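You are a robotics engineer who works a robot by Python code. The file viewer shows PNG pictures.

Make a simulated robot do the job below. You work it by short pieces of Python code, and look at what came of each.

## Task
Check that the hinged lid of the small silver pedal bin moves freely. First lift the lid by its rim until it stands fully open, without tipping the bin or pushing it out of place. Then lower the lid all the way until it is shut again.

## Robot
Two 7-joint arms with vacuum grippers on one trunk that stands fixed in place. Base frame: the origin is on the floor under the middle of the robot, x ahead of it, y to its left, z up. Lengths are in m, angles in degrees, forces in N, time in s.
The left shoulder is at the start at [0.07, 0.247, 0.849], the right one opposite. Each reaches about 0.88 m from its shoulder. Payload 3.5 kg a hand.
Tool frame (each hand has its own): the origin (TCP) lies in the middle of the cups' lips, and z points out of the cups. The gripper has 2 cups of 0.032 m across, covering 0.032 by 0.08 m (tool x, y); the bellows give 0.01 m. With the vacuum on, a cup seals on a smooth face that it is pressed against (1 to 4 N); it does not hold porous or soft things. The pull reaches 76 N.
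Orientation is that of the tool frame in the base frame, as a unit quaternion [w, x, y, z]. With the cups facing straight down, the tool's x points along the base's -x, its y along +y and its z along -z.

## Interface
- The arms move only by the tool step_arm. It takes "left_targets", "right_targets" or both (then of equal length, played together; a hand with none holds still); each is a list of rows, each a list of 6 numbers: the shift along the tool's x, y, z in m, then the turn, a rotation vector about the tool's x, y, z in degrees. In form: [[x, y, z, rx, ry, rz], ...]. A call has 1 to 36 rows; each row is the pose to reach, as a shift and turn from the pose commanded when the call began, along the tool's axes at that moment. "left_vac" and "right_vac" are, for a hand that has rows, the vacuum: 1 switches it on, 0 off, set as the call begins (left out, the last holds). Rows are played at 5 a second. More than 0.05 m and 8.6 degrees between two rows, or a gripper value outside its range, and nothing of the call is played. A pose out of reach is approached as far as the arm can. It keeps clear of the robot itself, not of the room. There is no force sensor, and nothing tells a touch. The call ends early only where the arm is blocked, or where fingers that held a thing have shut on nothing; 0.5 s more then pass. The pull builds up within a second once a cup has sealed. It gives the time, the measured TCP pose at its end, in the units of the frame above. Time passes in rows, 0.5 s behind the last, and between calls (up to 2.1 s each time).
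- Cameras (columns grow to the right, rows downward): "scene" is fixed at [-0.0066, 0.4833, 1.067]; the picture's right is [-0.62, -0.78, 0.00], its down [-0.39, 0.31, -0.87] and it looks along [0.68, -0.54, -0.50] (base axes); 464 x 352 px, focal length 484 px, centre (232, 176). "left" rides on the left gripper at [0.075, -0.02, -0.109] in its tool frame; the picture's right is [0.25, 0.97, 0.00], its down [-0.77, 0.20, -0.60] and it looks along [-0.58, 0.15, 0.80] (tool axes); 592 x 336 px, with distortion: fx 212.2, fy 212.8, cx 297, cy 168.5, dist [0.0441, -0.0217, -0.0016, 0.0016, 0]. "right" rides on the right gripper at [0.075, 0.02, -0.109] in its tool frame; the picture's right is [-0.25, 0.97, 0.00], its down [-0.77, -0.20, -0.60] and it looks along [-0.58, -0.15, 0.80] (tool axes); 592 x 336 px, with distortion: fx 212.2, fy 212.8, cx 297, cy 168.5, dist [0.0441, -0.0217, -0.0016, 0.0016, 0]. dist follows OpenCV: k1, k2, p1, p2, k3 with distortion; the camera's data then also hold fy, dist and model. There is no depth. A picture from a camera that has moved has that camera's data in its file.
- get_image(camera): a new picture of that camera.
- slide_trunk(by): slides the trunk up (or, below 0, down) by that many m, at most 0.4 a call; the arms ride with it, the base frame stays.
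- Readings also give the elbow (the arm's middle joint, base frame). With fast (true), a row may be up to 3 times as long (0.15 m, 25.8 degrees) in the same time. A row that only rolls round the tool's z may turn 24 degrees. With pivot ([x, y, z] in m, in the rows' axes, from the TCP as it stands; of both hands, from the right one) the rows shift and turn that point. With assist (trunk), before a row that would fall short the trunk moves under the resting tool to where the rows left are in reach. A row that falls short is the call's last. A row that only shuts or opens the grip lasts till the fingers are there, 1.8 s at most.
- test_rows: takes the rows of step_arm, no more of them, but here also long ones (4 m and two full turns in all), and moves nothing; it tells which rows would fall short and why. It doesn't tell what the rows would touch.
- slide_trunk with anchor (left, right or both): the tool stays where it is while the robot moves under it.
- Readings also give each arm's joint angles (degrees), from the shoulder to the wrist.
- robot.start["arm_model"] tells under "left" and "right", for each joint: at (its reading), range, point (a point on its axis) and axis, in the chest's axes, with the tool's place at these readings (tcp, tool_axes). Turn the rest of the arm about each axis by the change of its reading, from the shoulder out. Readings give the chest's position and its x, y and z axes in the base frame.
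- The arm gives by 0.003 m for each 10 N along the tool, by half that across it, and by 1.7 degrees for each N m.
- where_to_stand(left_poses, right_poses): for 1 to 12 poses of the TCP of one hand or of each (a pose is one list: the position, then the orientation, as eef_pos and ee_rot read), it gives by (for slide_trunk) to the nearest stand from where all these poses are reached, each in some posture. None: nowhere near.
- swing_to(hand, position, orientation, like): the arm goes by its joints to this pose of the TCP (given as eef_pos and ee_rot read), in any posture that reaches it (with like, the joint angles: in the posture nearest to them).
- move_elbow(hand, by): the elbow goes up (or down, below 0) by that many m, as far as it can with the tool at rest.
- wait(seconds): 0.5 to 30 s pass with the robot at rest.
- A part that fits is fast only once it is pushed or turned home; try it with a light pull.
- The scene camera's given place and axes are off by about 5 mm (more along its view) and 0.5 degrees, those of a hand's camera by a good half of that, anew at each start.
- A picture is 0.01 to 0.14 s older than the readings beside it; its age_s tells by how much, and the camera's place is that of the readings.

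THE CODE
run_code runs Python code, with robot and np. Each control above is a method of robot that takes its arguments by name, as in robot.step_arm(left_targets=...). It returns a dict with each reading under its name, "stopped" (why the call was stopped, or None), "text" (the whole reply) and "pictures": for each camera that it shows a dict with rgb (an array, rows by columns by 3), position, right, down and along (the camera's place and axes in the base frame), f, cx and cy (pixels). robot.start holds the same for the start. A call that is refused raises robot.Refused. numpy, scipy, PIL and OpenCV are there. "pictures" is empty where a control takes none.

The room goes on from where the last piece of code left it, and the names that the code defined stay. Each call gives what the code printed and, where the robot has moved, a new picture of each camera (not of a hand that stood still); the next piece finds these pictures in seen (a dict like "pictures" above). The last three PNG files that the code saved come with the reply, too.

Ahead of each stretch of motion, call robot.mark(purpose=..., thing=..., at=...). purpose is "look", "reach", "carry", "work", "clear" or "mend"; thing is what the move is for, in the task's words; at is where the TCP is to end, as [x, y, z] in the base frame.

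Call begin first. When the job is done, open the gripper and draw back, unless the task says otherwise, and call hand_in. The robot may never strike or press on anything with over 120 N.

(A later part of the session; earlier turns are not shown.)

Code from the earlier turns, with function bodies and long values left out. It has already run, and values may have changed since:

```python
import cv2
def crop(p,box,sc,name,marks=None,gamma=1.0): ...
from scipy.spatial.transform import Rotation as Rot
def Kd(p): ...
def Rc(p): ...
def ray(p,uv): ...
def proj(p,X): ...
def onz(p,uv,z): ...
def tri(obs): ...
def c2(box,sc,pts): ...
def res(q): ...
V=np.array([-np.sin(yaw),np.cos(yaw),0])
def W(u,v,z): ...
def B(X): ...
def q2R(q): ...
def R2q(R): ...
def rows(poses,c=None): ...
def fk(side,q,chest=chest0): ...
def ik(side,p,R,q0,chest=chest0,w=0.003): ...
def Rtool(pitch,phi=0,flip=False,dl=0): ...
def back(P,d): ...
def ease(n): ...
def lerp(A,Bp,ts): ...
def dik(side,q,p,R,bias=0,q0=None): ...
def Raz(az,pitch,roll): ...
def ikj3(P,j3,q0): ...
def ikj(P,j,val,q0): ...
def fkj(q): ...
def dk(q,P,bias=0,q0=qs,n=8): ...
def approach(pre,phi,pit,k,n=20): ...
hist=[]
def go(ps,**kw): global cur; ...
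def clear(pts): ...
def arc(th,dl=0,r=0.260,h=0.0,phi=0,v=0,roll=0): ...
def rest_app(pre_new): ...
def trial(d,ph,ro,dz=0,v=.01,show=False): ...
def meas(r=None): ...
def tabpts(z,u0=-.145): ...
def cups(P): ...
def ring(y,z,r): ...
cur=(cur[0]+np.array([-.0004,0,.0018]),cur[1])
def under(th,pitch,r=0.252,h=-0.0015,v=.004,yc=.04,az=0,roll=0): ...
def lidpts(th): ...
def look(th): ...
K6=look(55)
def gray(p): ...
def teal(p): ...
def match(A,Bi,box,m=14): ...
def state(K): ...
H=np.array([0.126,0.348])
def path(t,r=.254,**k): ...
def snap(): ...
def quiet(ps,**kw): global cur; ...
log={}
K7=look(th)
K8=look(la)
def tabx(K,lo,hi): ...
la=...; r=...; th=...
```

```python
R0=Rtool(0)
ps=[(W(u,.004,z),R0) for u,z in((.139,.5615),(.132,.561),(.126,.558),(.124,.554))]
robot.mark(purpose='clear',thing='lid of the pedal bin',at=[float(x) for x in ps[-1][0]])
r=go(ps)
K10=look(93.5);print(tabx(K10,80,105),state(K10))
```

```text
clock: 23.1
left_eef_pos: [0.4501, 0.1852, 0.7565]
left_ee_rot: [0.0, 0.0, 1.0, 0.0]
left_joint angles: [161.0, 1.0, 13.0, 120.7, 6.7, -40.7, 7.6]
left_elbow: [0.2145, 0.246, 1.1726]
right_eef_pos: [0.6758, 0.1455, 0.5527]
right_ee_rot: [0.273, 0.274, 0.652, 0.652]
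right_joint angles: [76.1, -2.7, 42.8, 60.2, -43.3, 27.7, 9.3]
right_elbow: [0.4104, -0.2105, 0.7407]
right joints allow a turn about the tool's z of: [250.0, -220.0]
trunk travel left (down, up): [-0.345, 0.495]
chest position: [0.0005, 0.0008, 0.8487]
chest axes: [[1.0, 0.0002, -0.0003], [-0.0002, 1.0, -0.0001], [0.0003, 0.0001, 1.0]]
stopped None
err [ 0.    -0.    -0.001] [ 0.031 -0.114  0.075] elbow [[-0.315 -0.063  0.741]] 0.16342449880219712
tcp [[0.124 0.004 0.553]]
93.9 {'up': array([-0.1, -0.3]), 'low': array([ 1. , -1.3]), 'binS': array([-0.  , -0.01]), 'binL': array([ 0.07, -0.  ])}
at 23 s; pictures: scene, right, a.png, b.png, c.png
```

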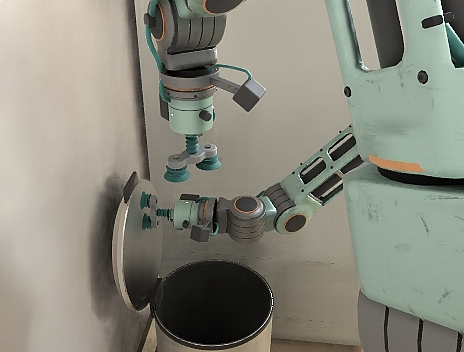

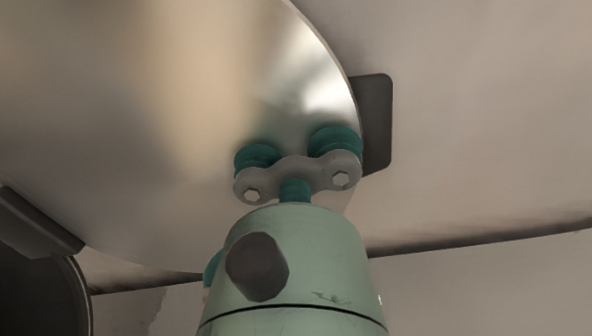

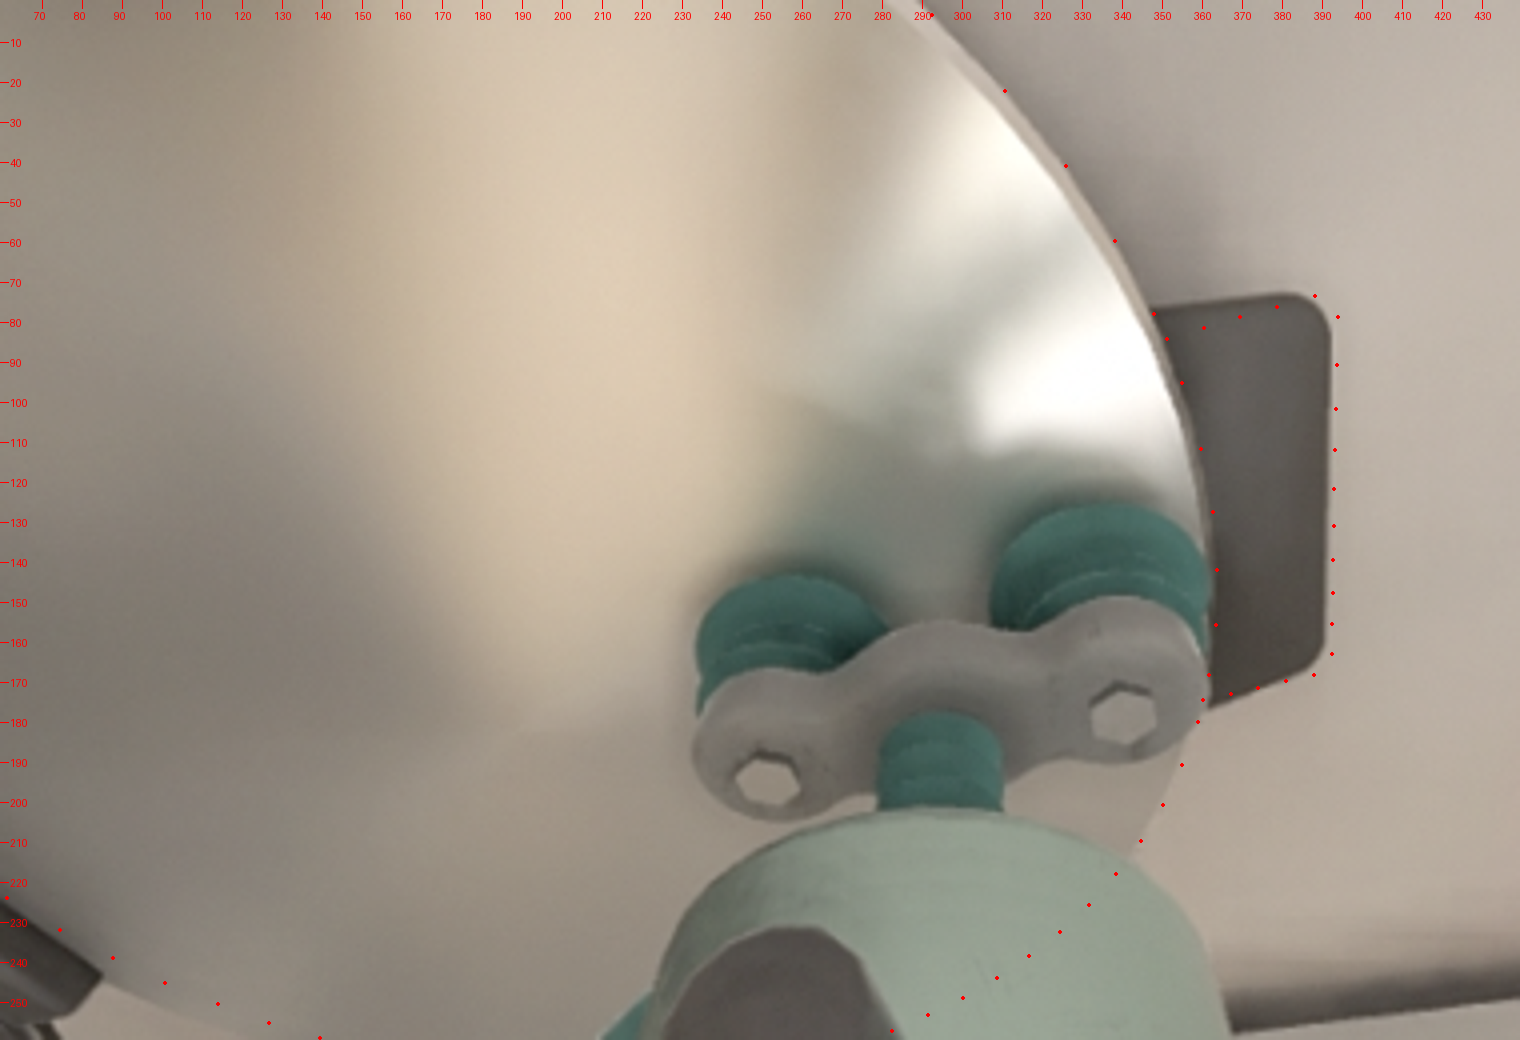

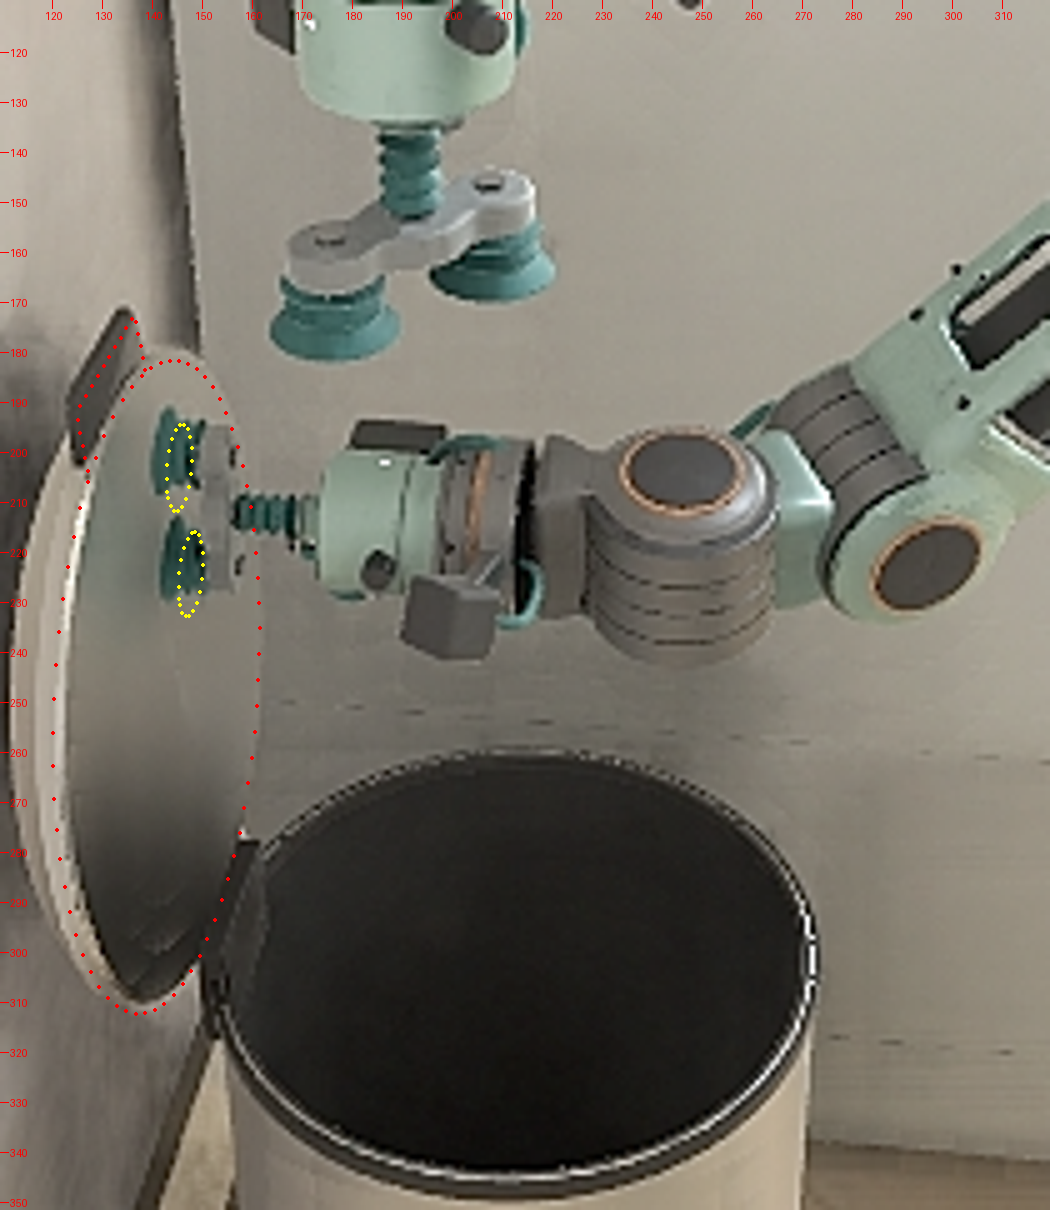

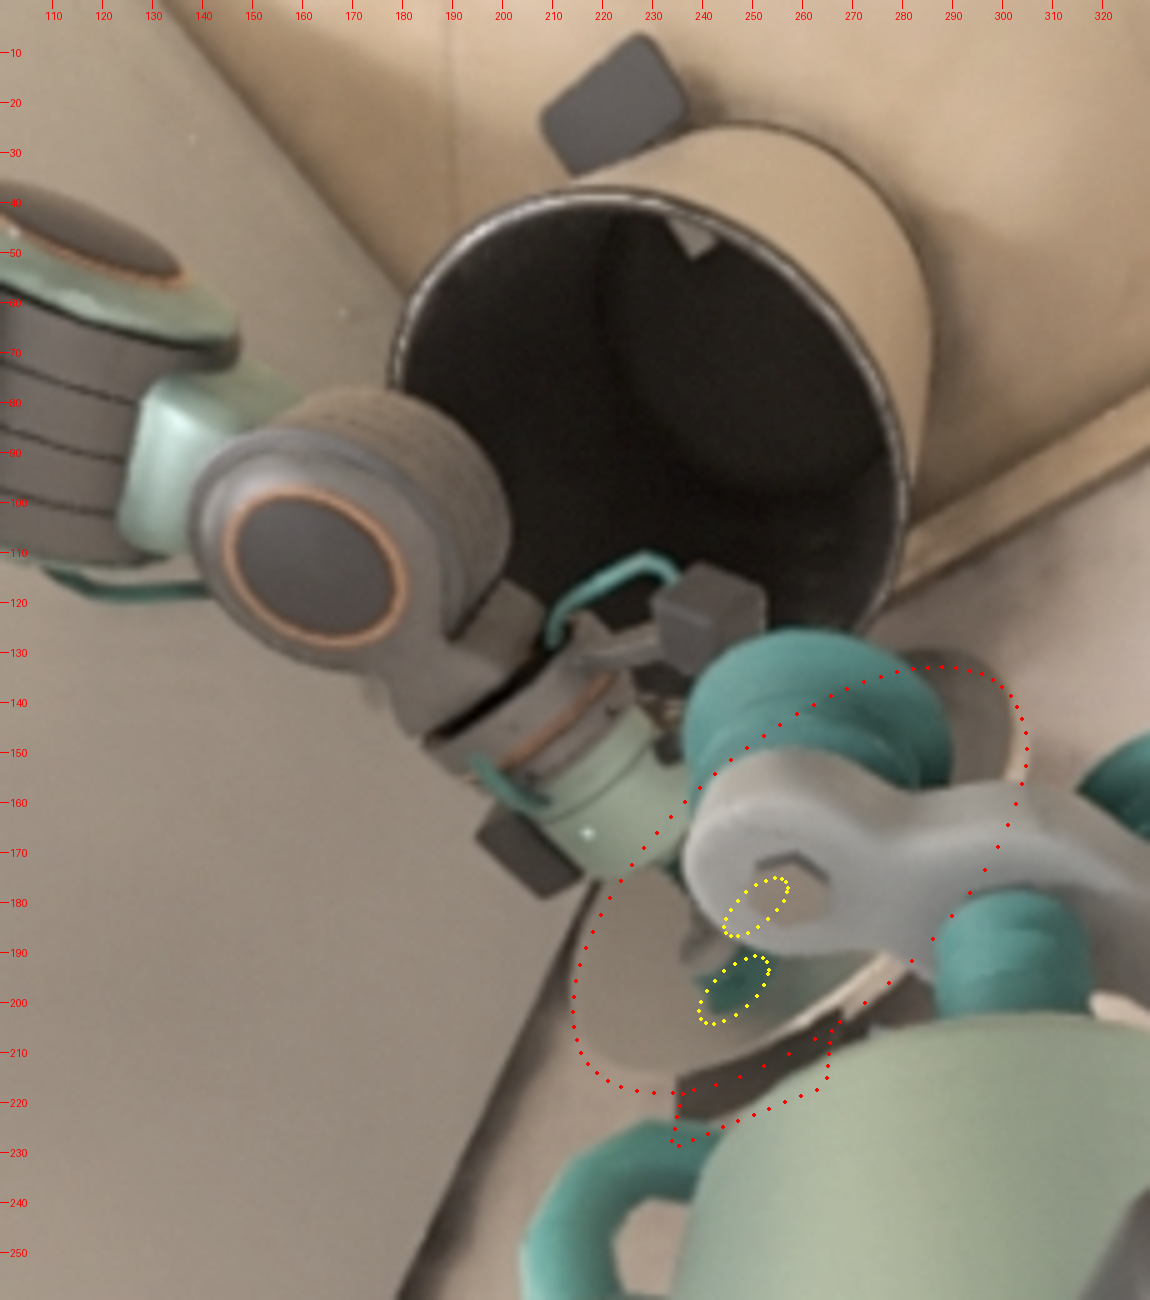

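```python
robot.wait(seconds=1.0)
ps=[(W(u,.003,z),Rtool(p)) for u,z,p in((.127,.553,.5),(.133,.5525,1.2),(.138,.5525,1.8),(.1415,.5525,2),(.1425,.5525,2))]
robot.mark(purpose='reach',thing='rim of the pedal bin lid',at=[float(x) for x in ps[-1][0]])
r=go(ps,right_vac=1)
r=robot.wait(seconds=.5);print(r['text'])
K11=look(93.5);print(tabx(K11,80,105),state(K11))
```

```text
clock: 25.4
left_eef_pos: [0.4494, 0.1847, 0.757]
left_ee_rot: [0.0, 0.0, 1.0, 0.0]
left_joint angles: [161.0, 1.0, 12.9, 120.7, 6.7, -40.7, 7.6]
left_elbow: [0.2145, 0.246, 1.1726]
right_eef_pos: [0.6886, 0.1564, 0.5518]
right_ee_rot: [0.266, 0.277, 0.666, 0.639]
right_joint angles: [76.3, -4.2, 44.1, 56.7, -37.9, 25.4, 12.6]
right_elbow: [0.4071, -0.1969, 0.7466]
right joints allow a turn about the tool's z of: [250.0, -230.0]
trunk travel left (down, up): [-0.345, 0.495]
chest position: [0.0003, -0.0003, 0.8496]
chest axes: [[1.0, -0.0004, 0.0008], [0.0004, 1.0, 0.0007], [-0.0008, -0.0007, 1.0]]
stopped None
err [-0.001 -0.001 -0.001] [ 0.363  0.216 -0.026] elbow [[-0.308 -0.051  0.747]] 0.17085274688388127
clock: 25.9
left_eef_pos: [0.4494, 0.1849, 0.7571]
left_ee_rot: [0.0, 0.0, 1.0, 0.0]
left_joint angles: [161.0, 1.0, 12.9, 120.7, 6.7, -40.7, 7.6]
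left_elbow: [0.2145, 0.246, 1.1726]
right_eef_pos: [0.6887, 0.1566, 0.5518]
right_ee_rot: [0.268, 0.278, 0.665, 0.639]
right_joint angles: [76.3, -4.3, 44.1, 56.7, -38.0, 25.5, 12.5]
right_elbow: [0.4071, -0.1969, 0.7466]
trunk travel left (down, up): [-0.345, 0.495]
chest position: [0.0003, -0.0002, 0.8496]
chest axes: [[1.0, 0.0, 0.0008], [0.0, 1.0, 0.0007], [-0.0008, -0.0007, 1.0]]
tcp [[0.141 0.002 0.552]]
95.1 {'up': array([-1.4, -0.7]), 'low': array([-0.4,  0.2]), 'binS': array([-1.99, -0.2 ]), 'binL': array([0.75, 1.35])}
at 26 s; pictures: scene, right, a.png, b.png, c.png
```

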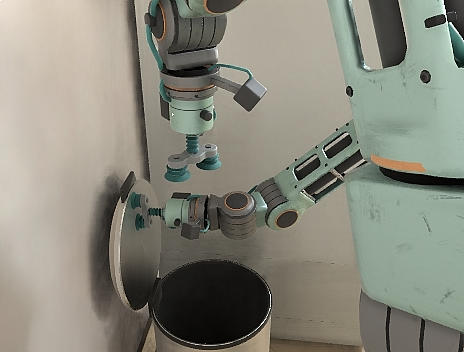

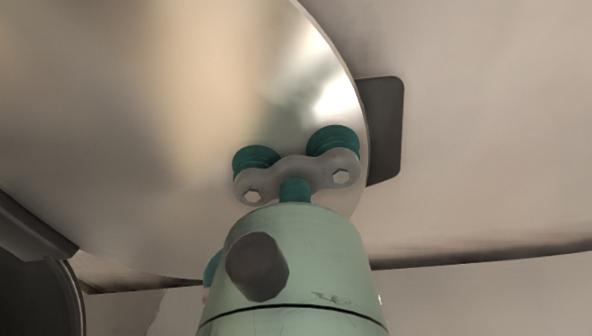

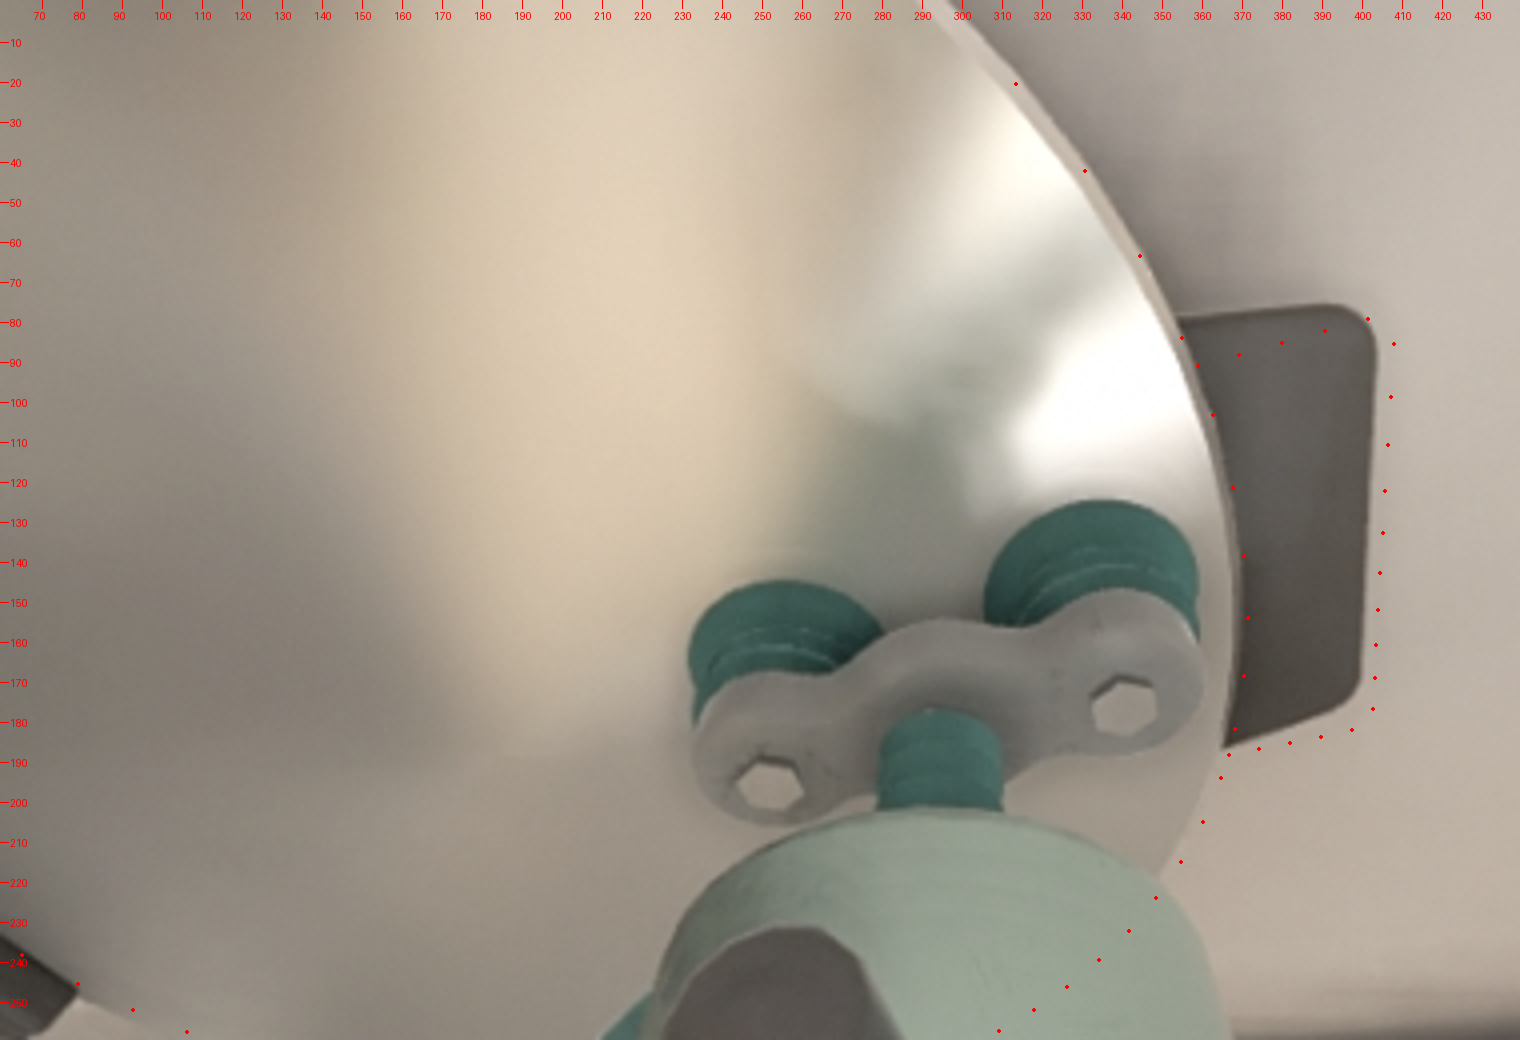

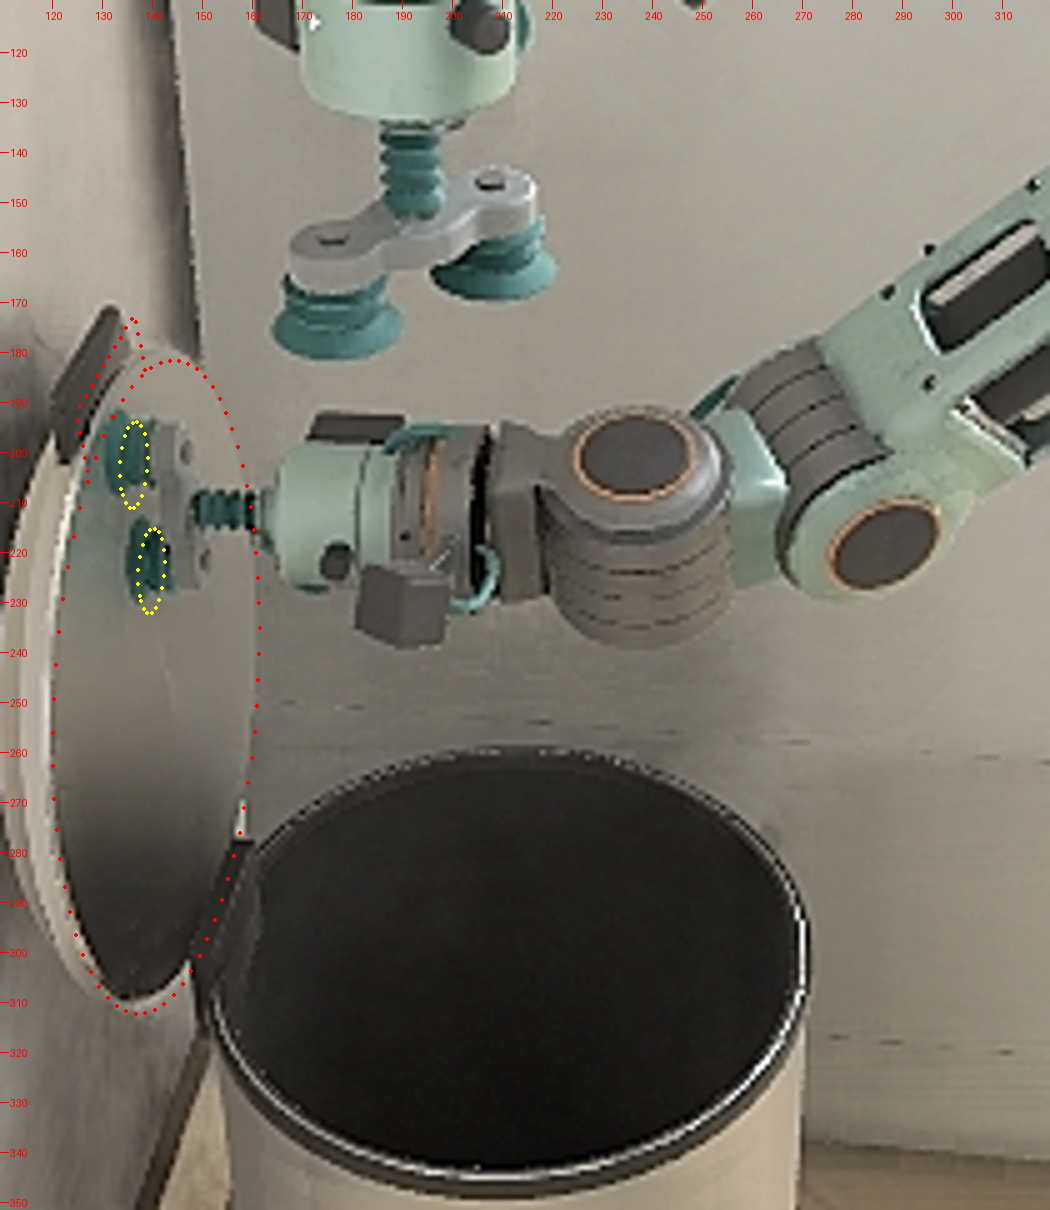

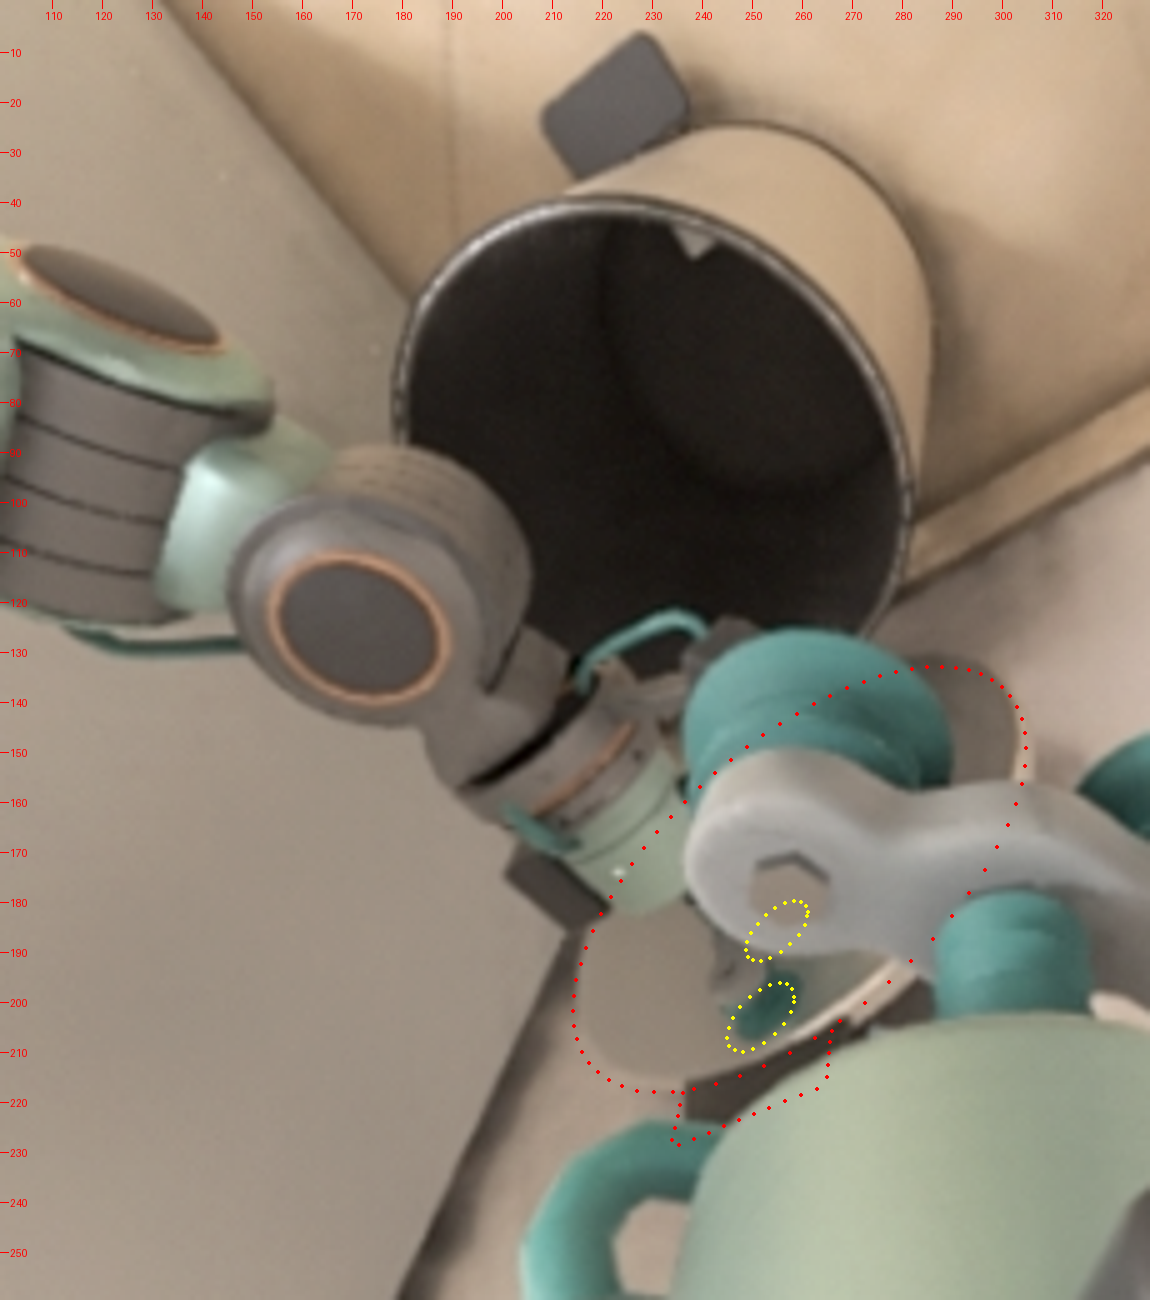

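```python
P0_=(W(.1365,.003,.5528),Rtool(1.6));Hw=W(H[0],0,H[1])
def swing(d):
    Rr=Rot.from_rotvec(-V*np.radians(d));return (Hw+Rr.apply(P0_[0]-Hw),Rr*P0_[1])
ps=[(W(.1405,.003,.5526),Rtool(1.85)),P0_]+[swing(d) for d in(1.6,3.8,6.4,9.2,12,14.6,16.8,18.3,19)]
print(B(ps[-1][0]),ps[-1][1].apply([0,0,1]),robot.test_rows(right_targets=rows(ps,cur))['text'])
robot.mark(purpose='work',thing='lid of the pedal bin',at=[float(x) for x in ps[-1][0]])
r=go(ps)
K12=look(74);print(tabx(K12,66,100),state(K12))
```

```text
[[0.069 0.003 0.545]] [0.679 0.67  0.299] every row is in reach
clock: 28.4
left_eef_pos: [0.4497, 0.1848, 0.757]
left_ee_rot: [0.0, 0.0, 1.0, 0.0]
left_joint angles: [161.0, 1.0, 12.9, 120.7, 6.7, -40.7, 7.6]
left_elbow: [0.2145, 0.246, 1.1726]
right_eef_pos: [0.639, 0.1057, 0.5447]
right_ee_rot: [0.312, 0.228, 0.544, 0.745]
right_joint angles: [63.9, -3.3, 37.3, 48.8, -71.3, 25.4, -0.1]
right_elbow: [0.3804, -0.2085, 0.6698]
right joints allow a turn about the tool's z of: [250.0, -210.0]
trunk travel left (down, up): [-0.345, 0.495]
chest position: [0.0006, -0.0001, 0.8496]
chest axes: [[1.0, 0.0, 0.0004], [0.0, 1.0, 0.0005], [-0.0004, -0.0005, 1.0]]
stopped None
err [ 0.002 -0.001 -0.   ] [-0.32  -0.06  -0.003] elbow [[-0.335 -0.041  0.67 ]] 0.18657871729227649
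tcp [[0.07  0.001 0.545]]
74.7 {'up': array([-1.6, -0.1]), 'low': array([-0.8,  1. ]), 'binS': array([0.06, 0.14]), 'binL': array([ 0.71, -0.08])}
at 28 s; pictures: scene, right, a.png, b.png, c.png
```

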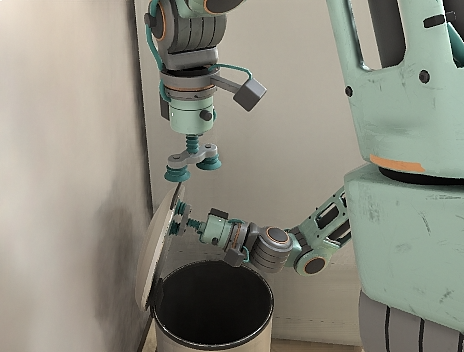

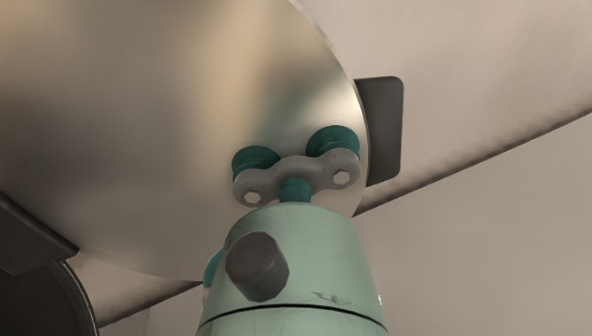

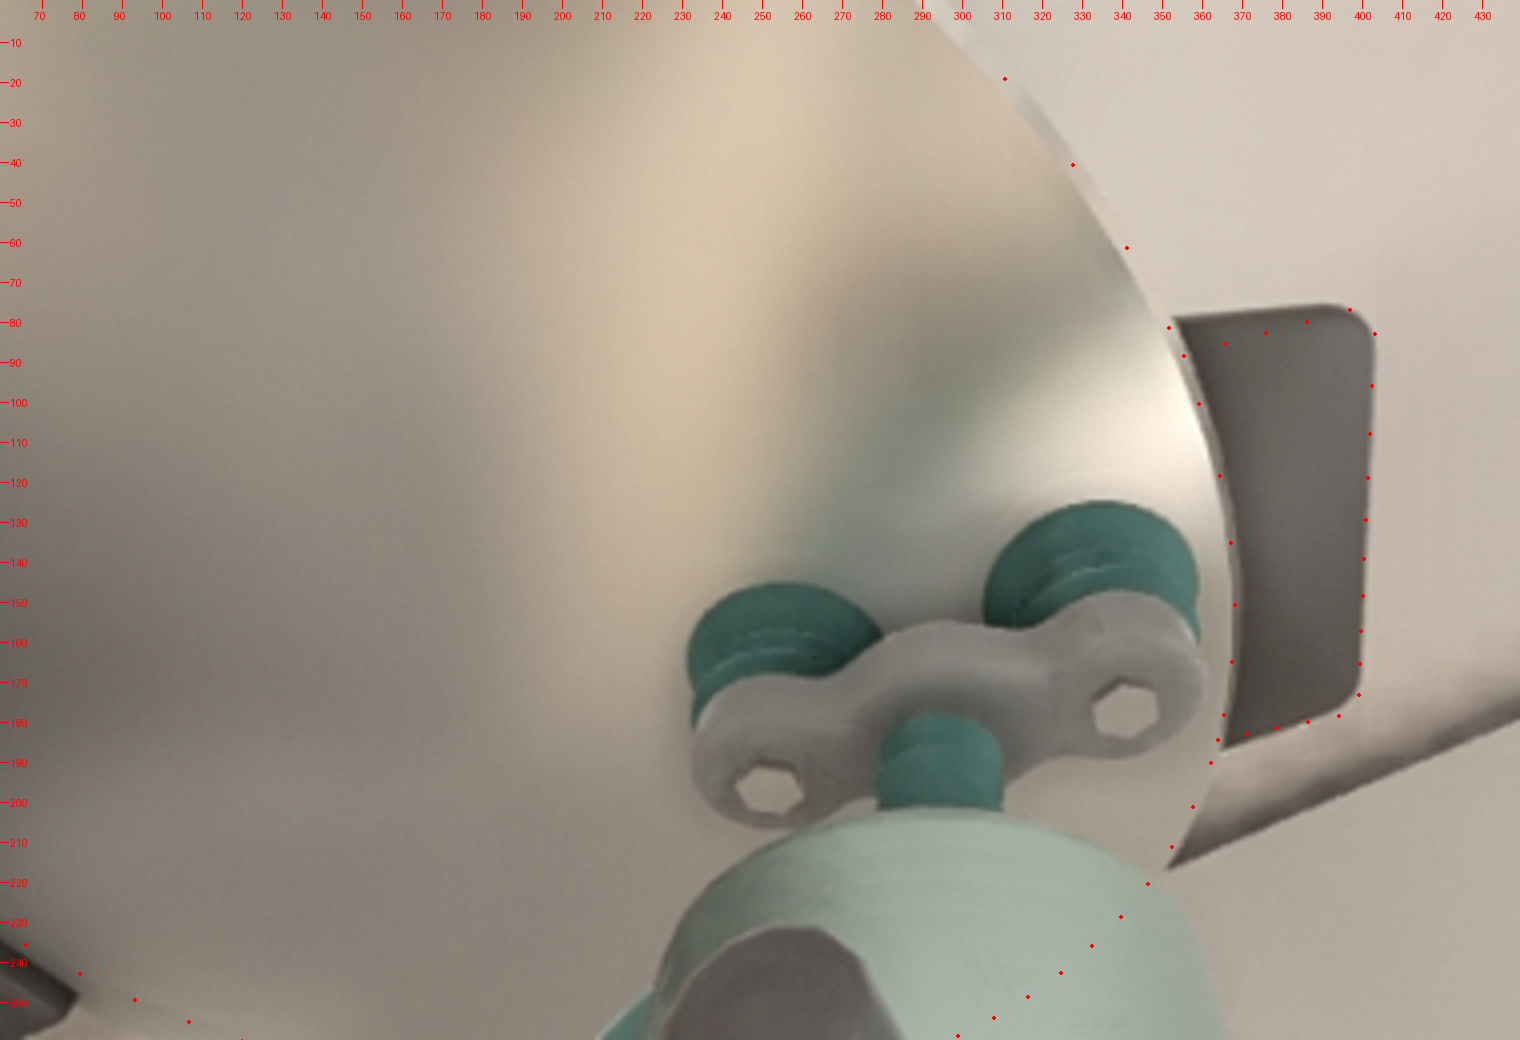

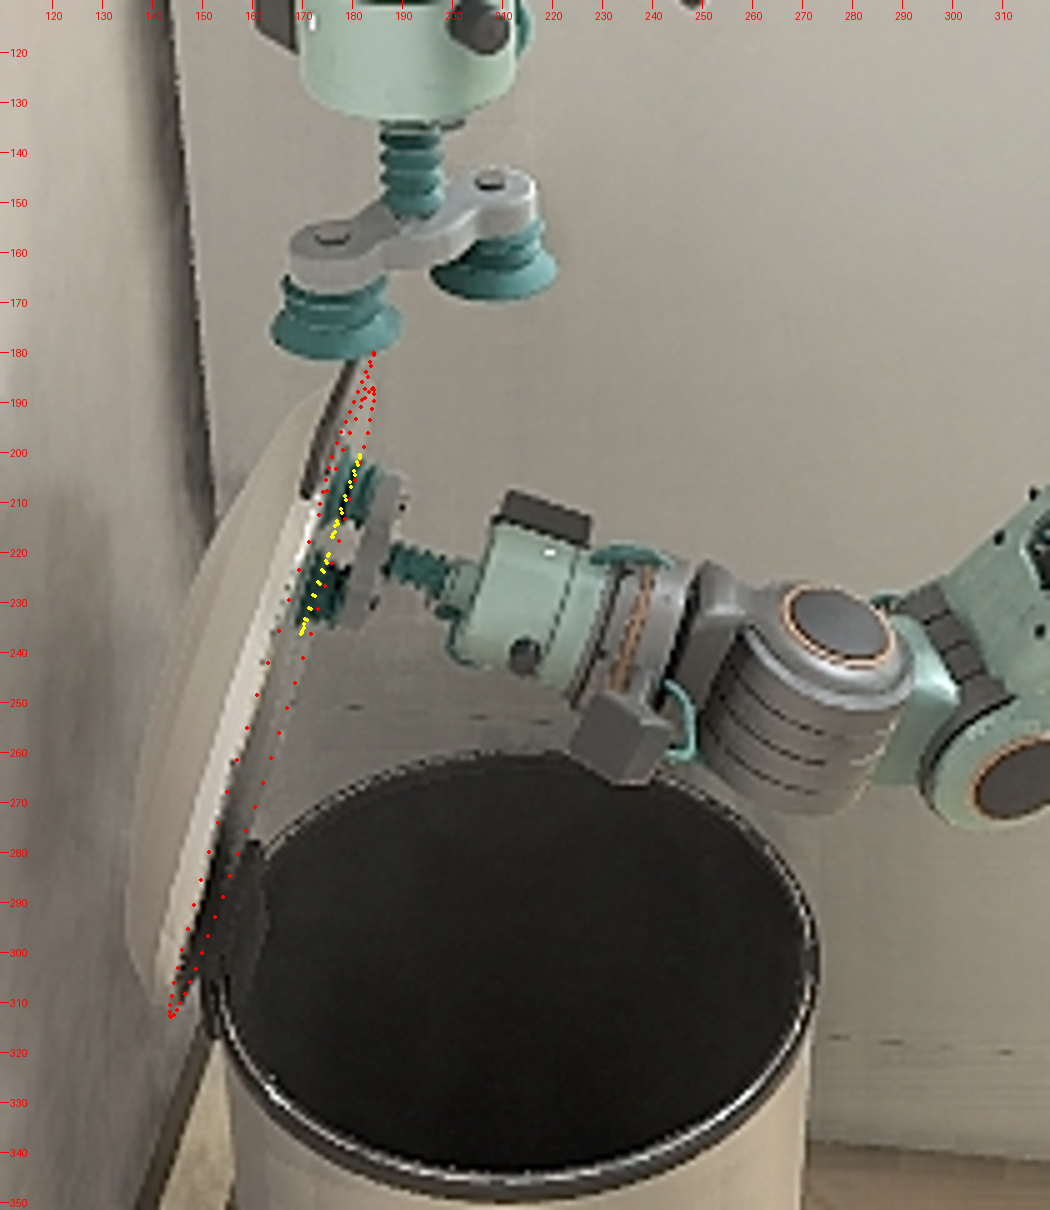

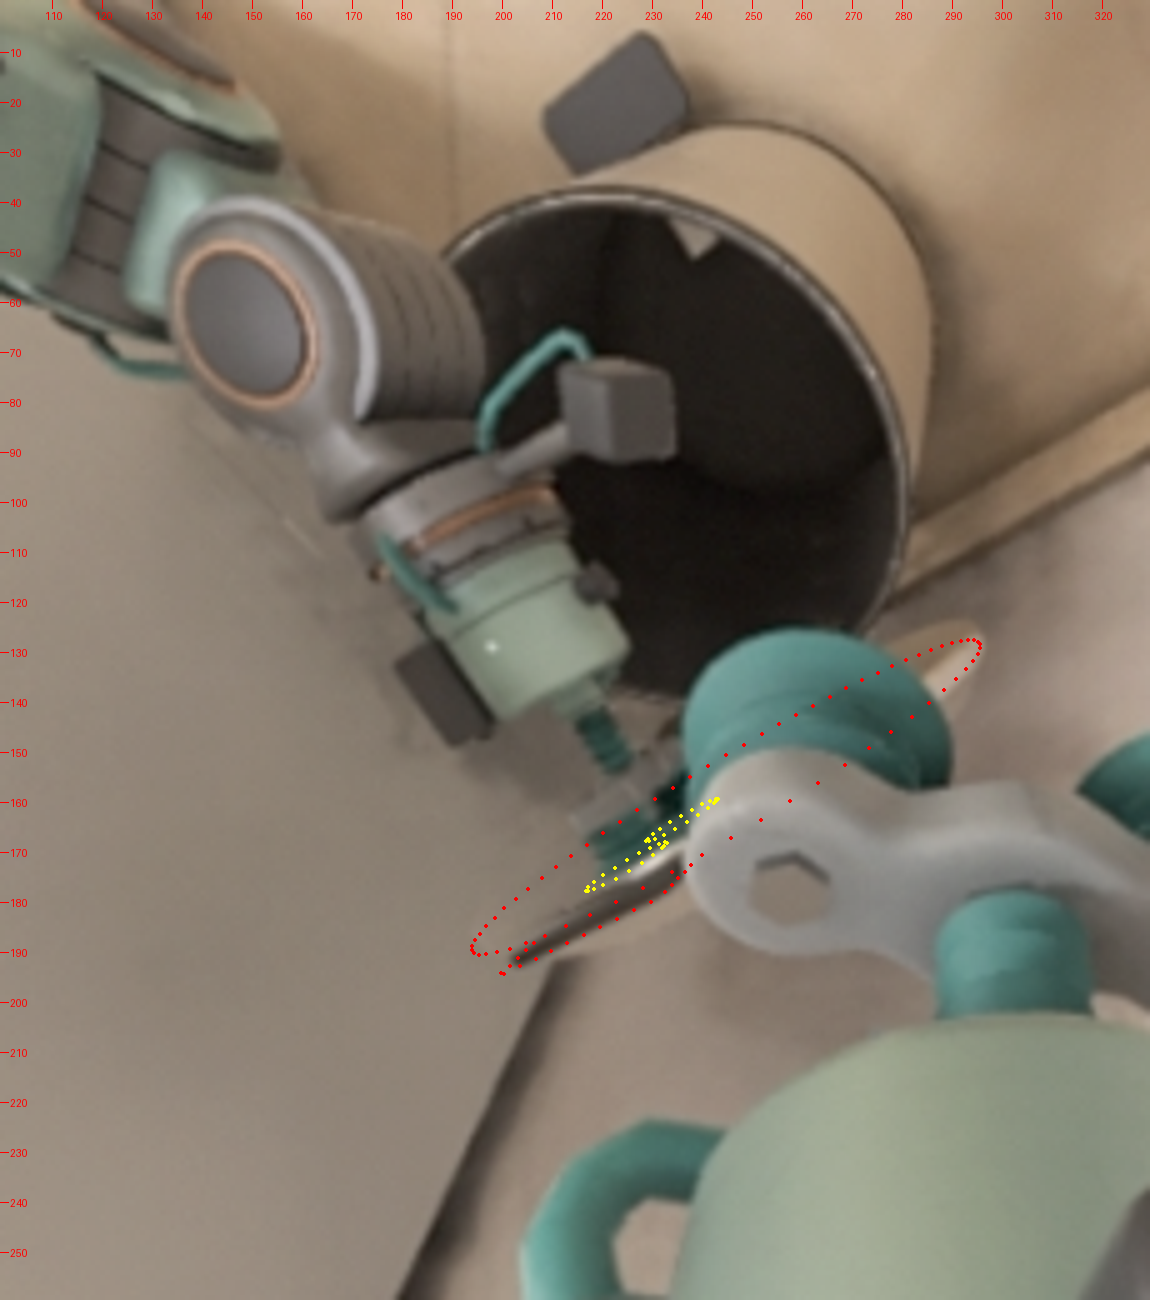

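```python
c=B(cur[0]+cur[1].apply([0,.04,0]))[0];t0=np.degrees(np.arctan2(c[2]-H[1],H[0]-c[0]));r0=np.hypot(c[2]-H[1],H[0]-c[0]);print(t0,r0)
ps=[under(t0-d,p,r=r0+dr,h=0,v=.003) for d,p,dr in((.3,-17.7,0),(1,-18.3,0),(2.1,-18.8,0),(3.7,-18.2,.0005),(5.5,-16.3,.001),(7.1,-14,.002),(8.2,-12.3,.0027),(8.7,-11.5,.003))]
robot.mark(purpose='work',thing='lid of the pedal bin',at=[float(x) for x in ps[-1][0]])
r=go(ps,right_vac=0)
K13=look(65);print(tabx(K13,58,85),state(K13))
```

```text
73.71707812527625 0.24505990349575535
clock: 30.2
left_eef_pos: [0.45, 0.1852, 0.7566]
left_ee_rot: [0.0, 0.0, 1.0, 0.0]
left_joint angles: [161.0, 1.0, 12.9, 120.7, 6.7, -40.7, 7.6]
left_elbow: [0.2145, 0.246, 1.1726]
right_eef_pos: [0.6091, 0.0789, 0.5317]
right_ee_rot: [0.299, 0.247, 0.584, 0.713]
right_joint angles: [69.0, 2.1, 33.9, 66.0, -72.8, 29.8, -7.0]
right_elbow: [0.3962, -0.243, 0.6945]
right joints allow a turn about the tool's z of: [250.0, -180.0]
trunk travel left (down, up): [-0.345, 0.495]
chest position: [-0.0006, 0.0003, 0.8496]
chest axes: [[1.0, 0.0, -0.0001], [0.0, 1.0, 0.0], [0.0001, 0.0, 1.0]]
stopped None
err [ 0.     0.001 -0.002] [ 0.212 -0.272  0.12 ] elbow [[-0.348 -0.077  0.695]] 0.15019073873886474
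tcp [[0.03  0.003 0.532]]
65.5 {'up': array([0.6, 0.4]), 'low': array([ 1. , -1.1]), 'binS': array([0.04, 0.15]), 'binL': array([0.55, 0.08])}
at 30 s; pictures: scene, right, a.png, b.png, c.png
```

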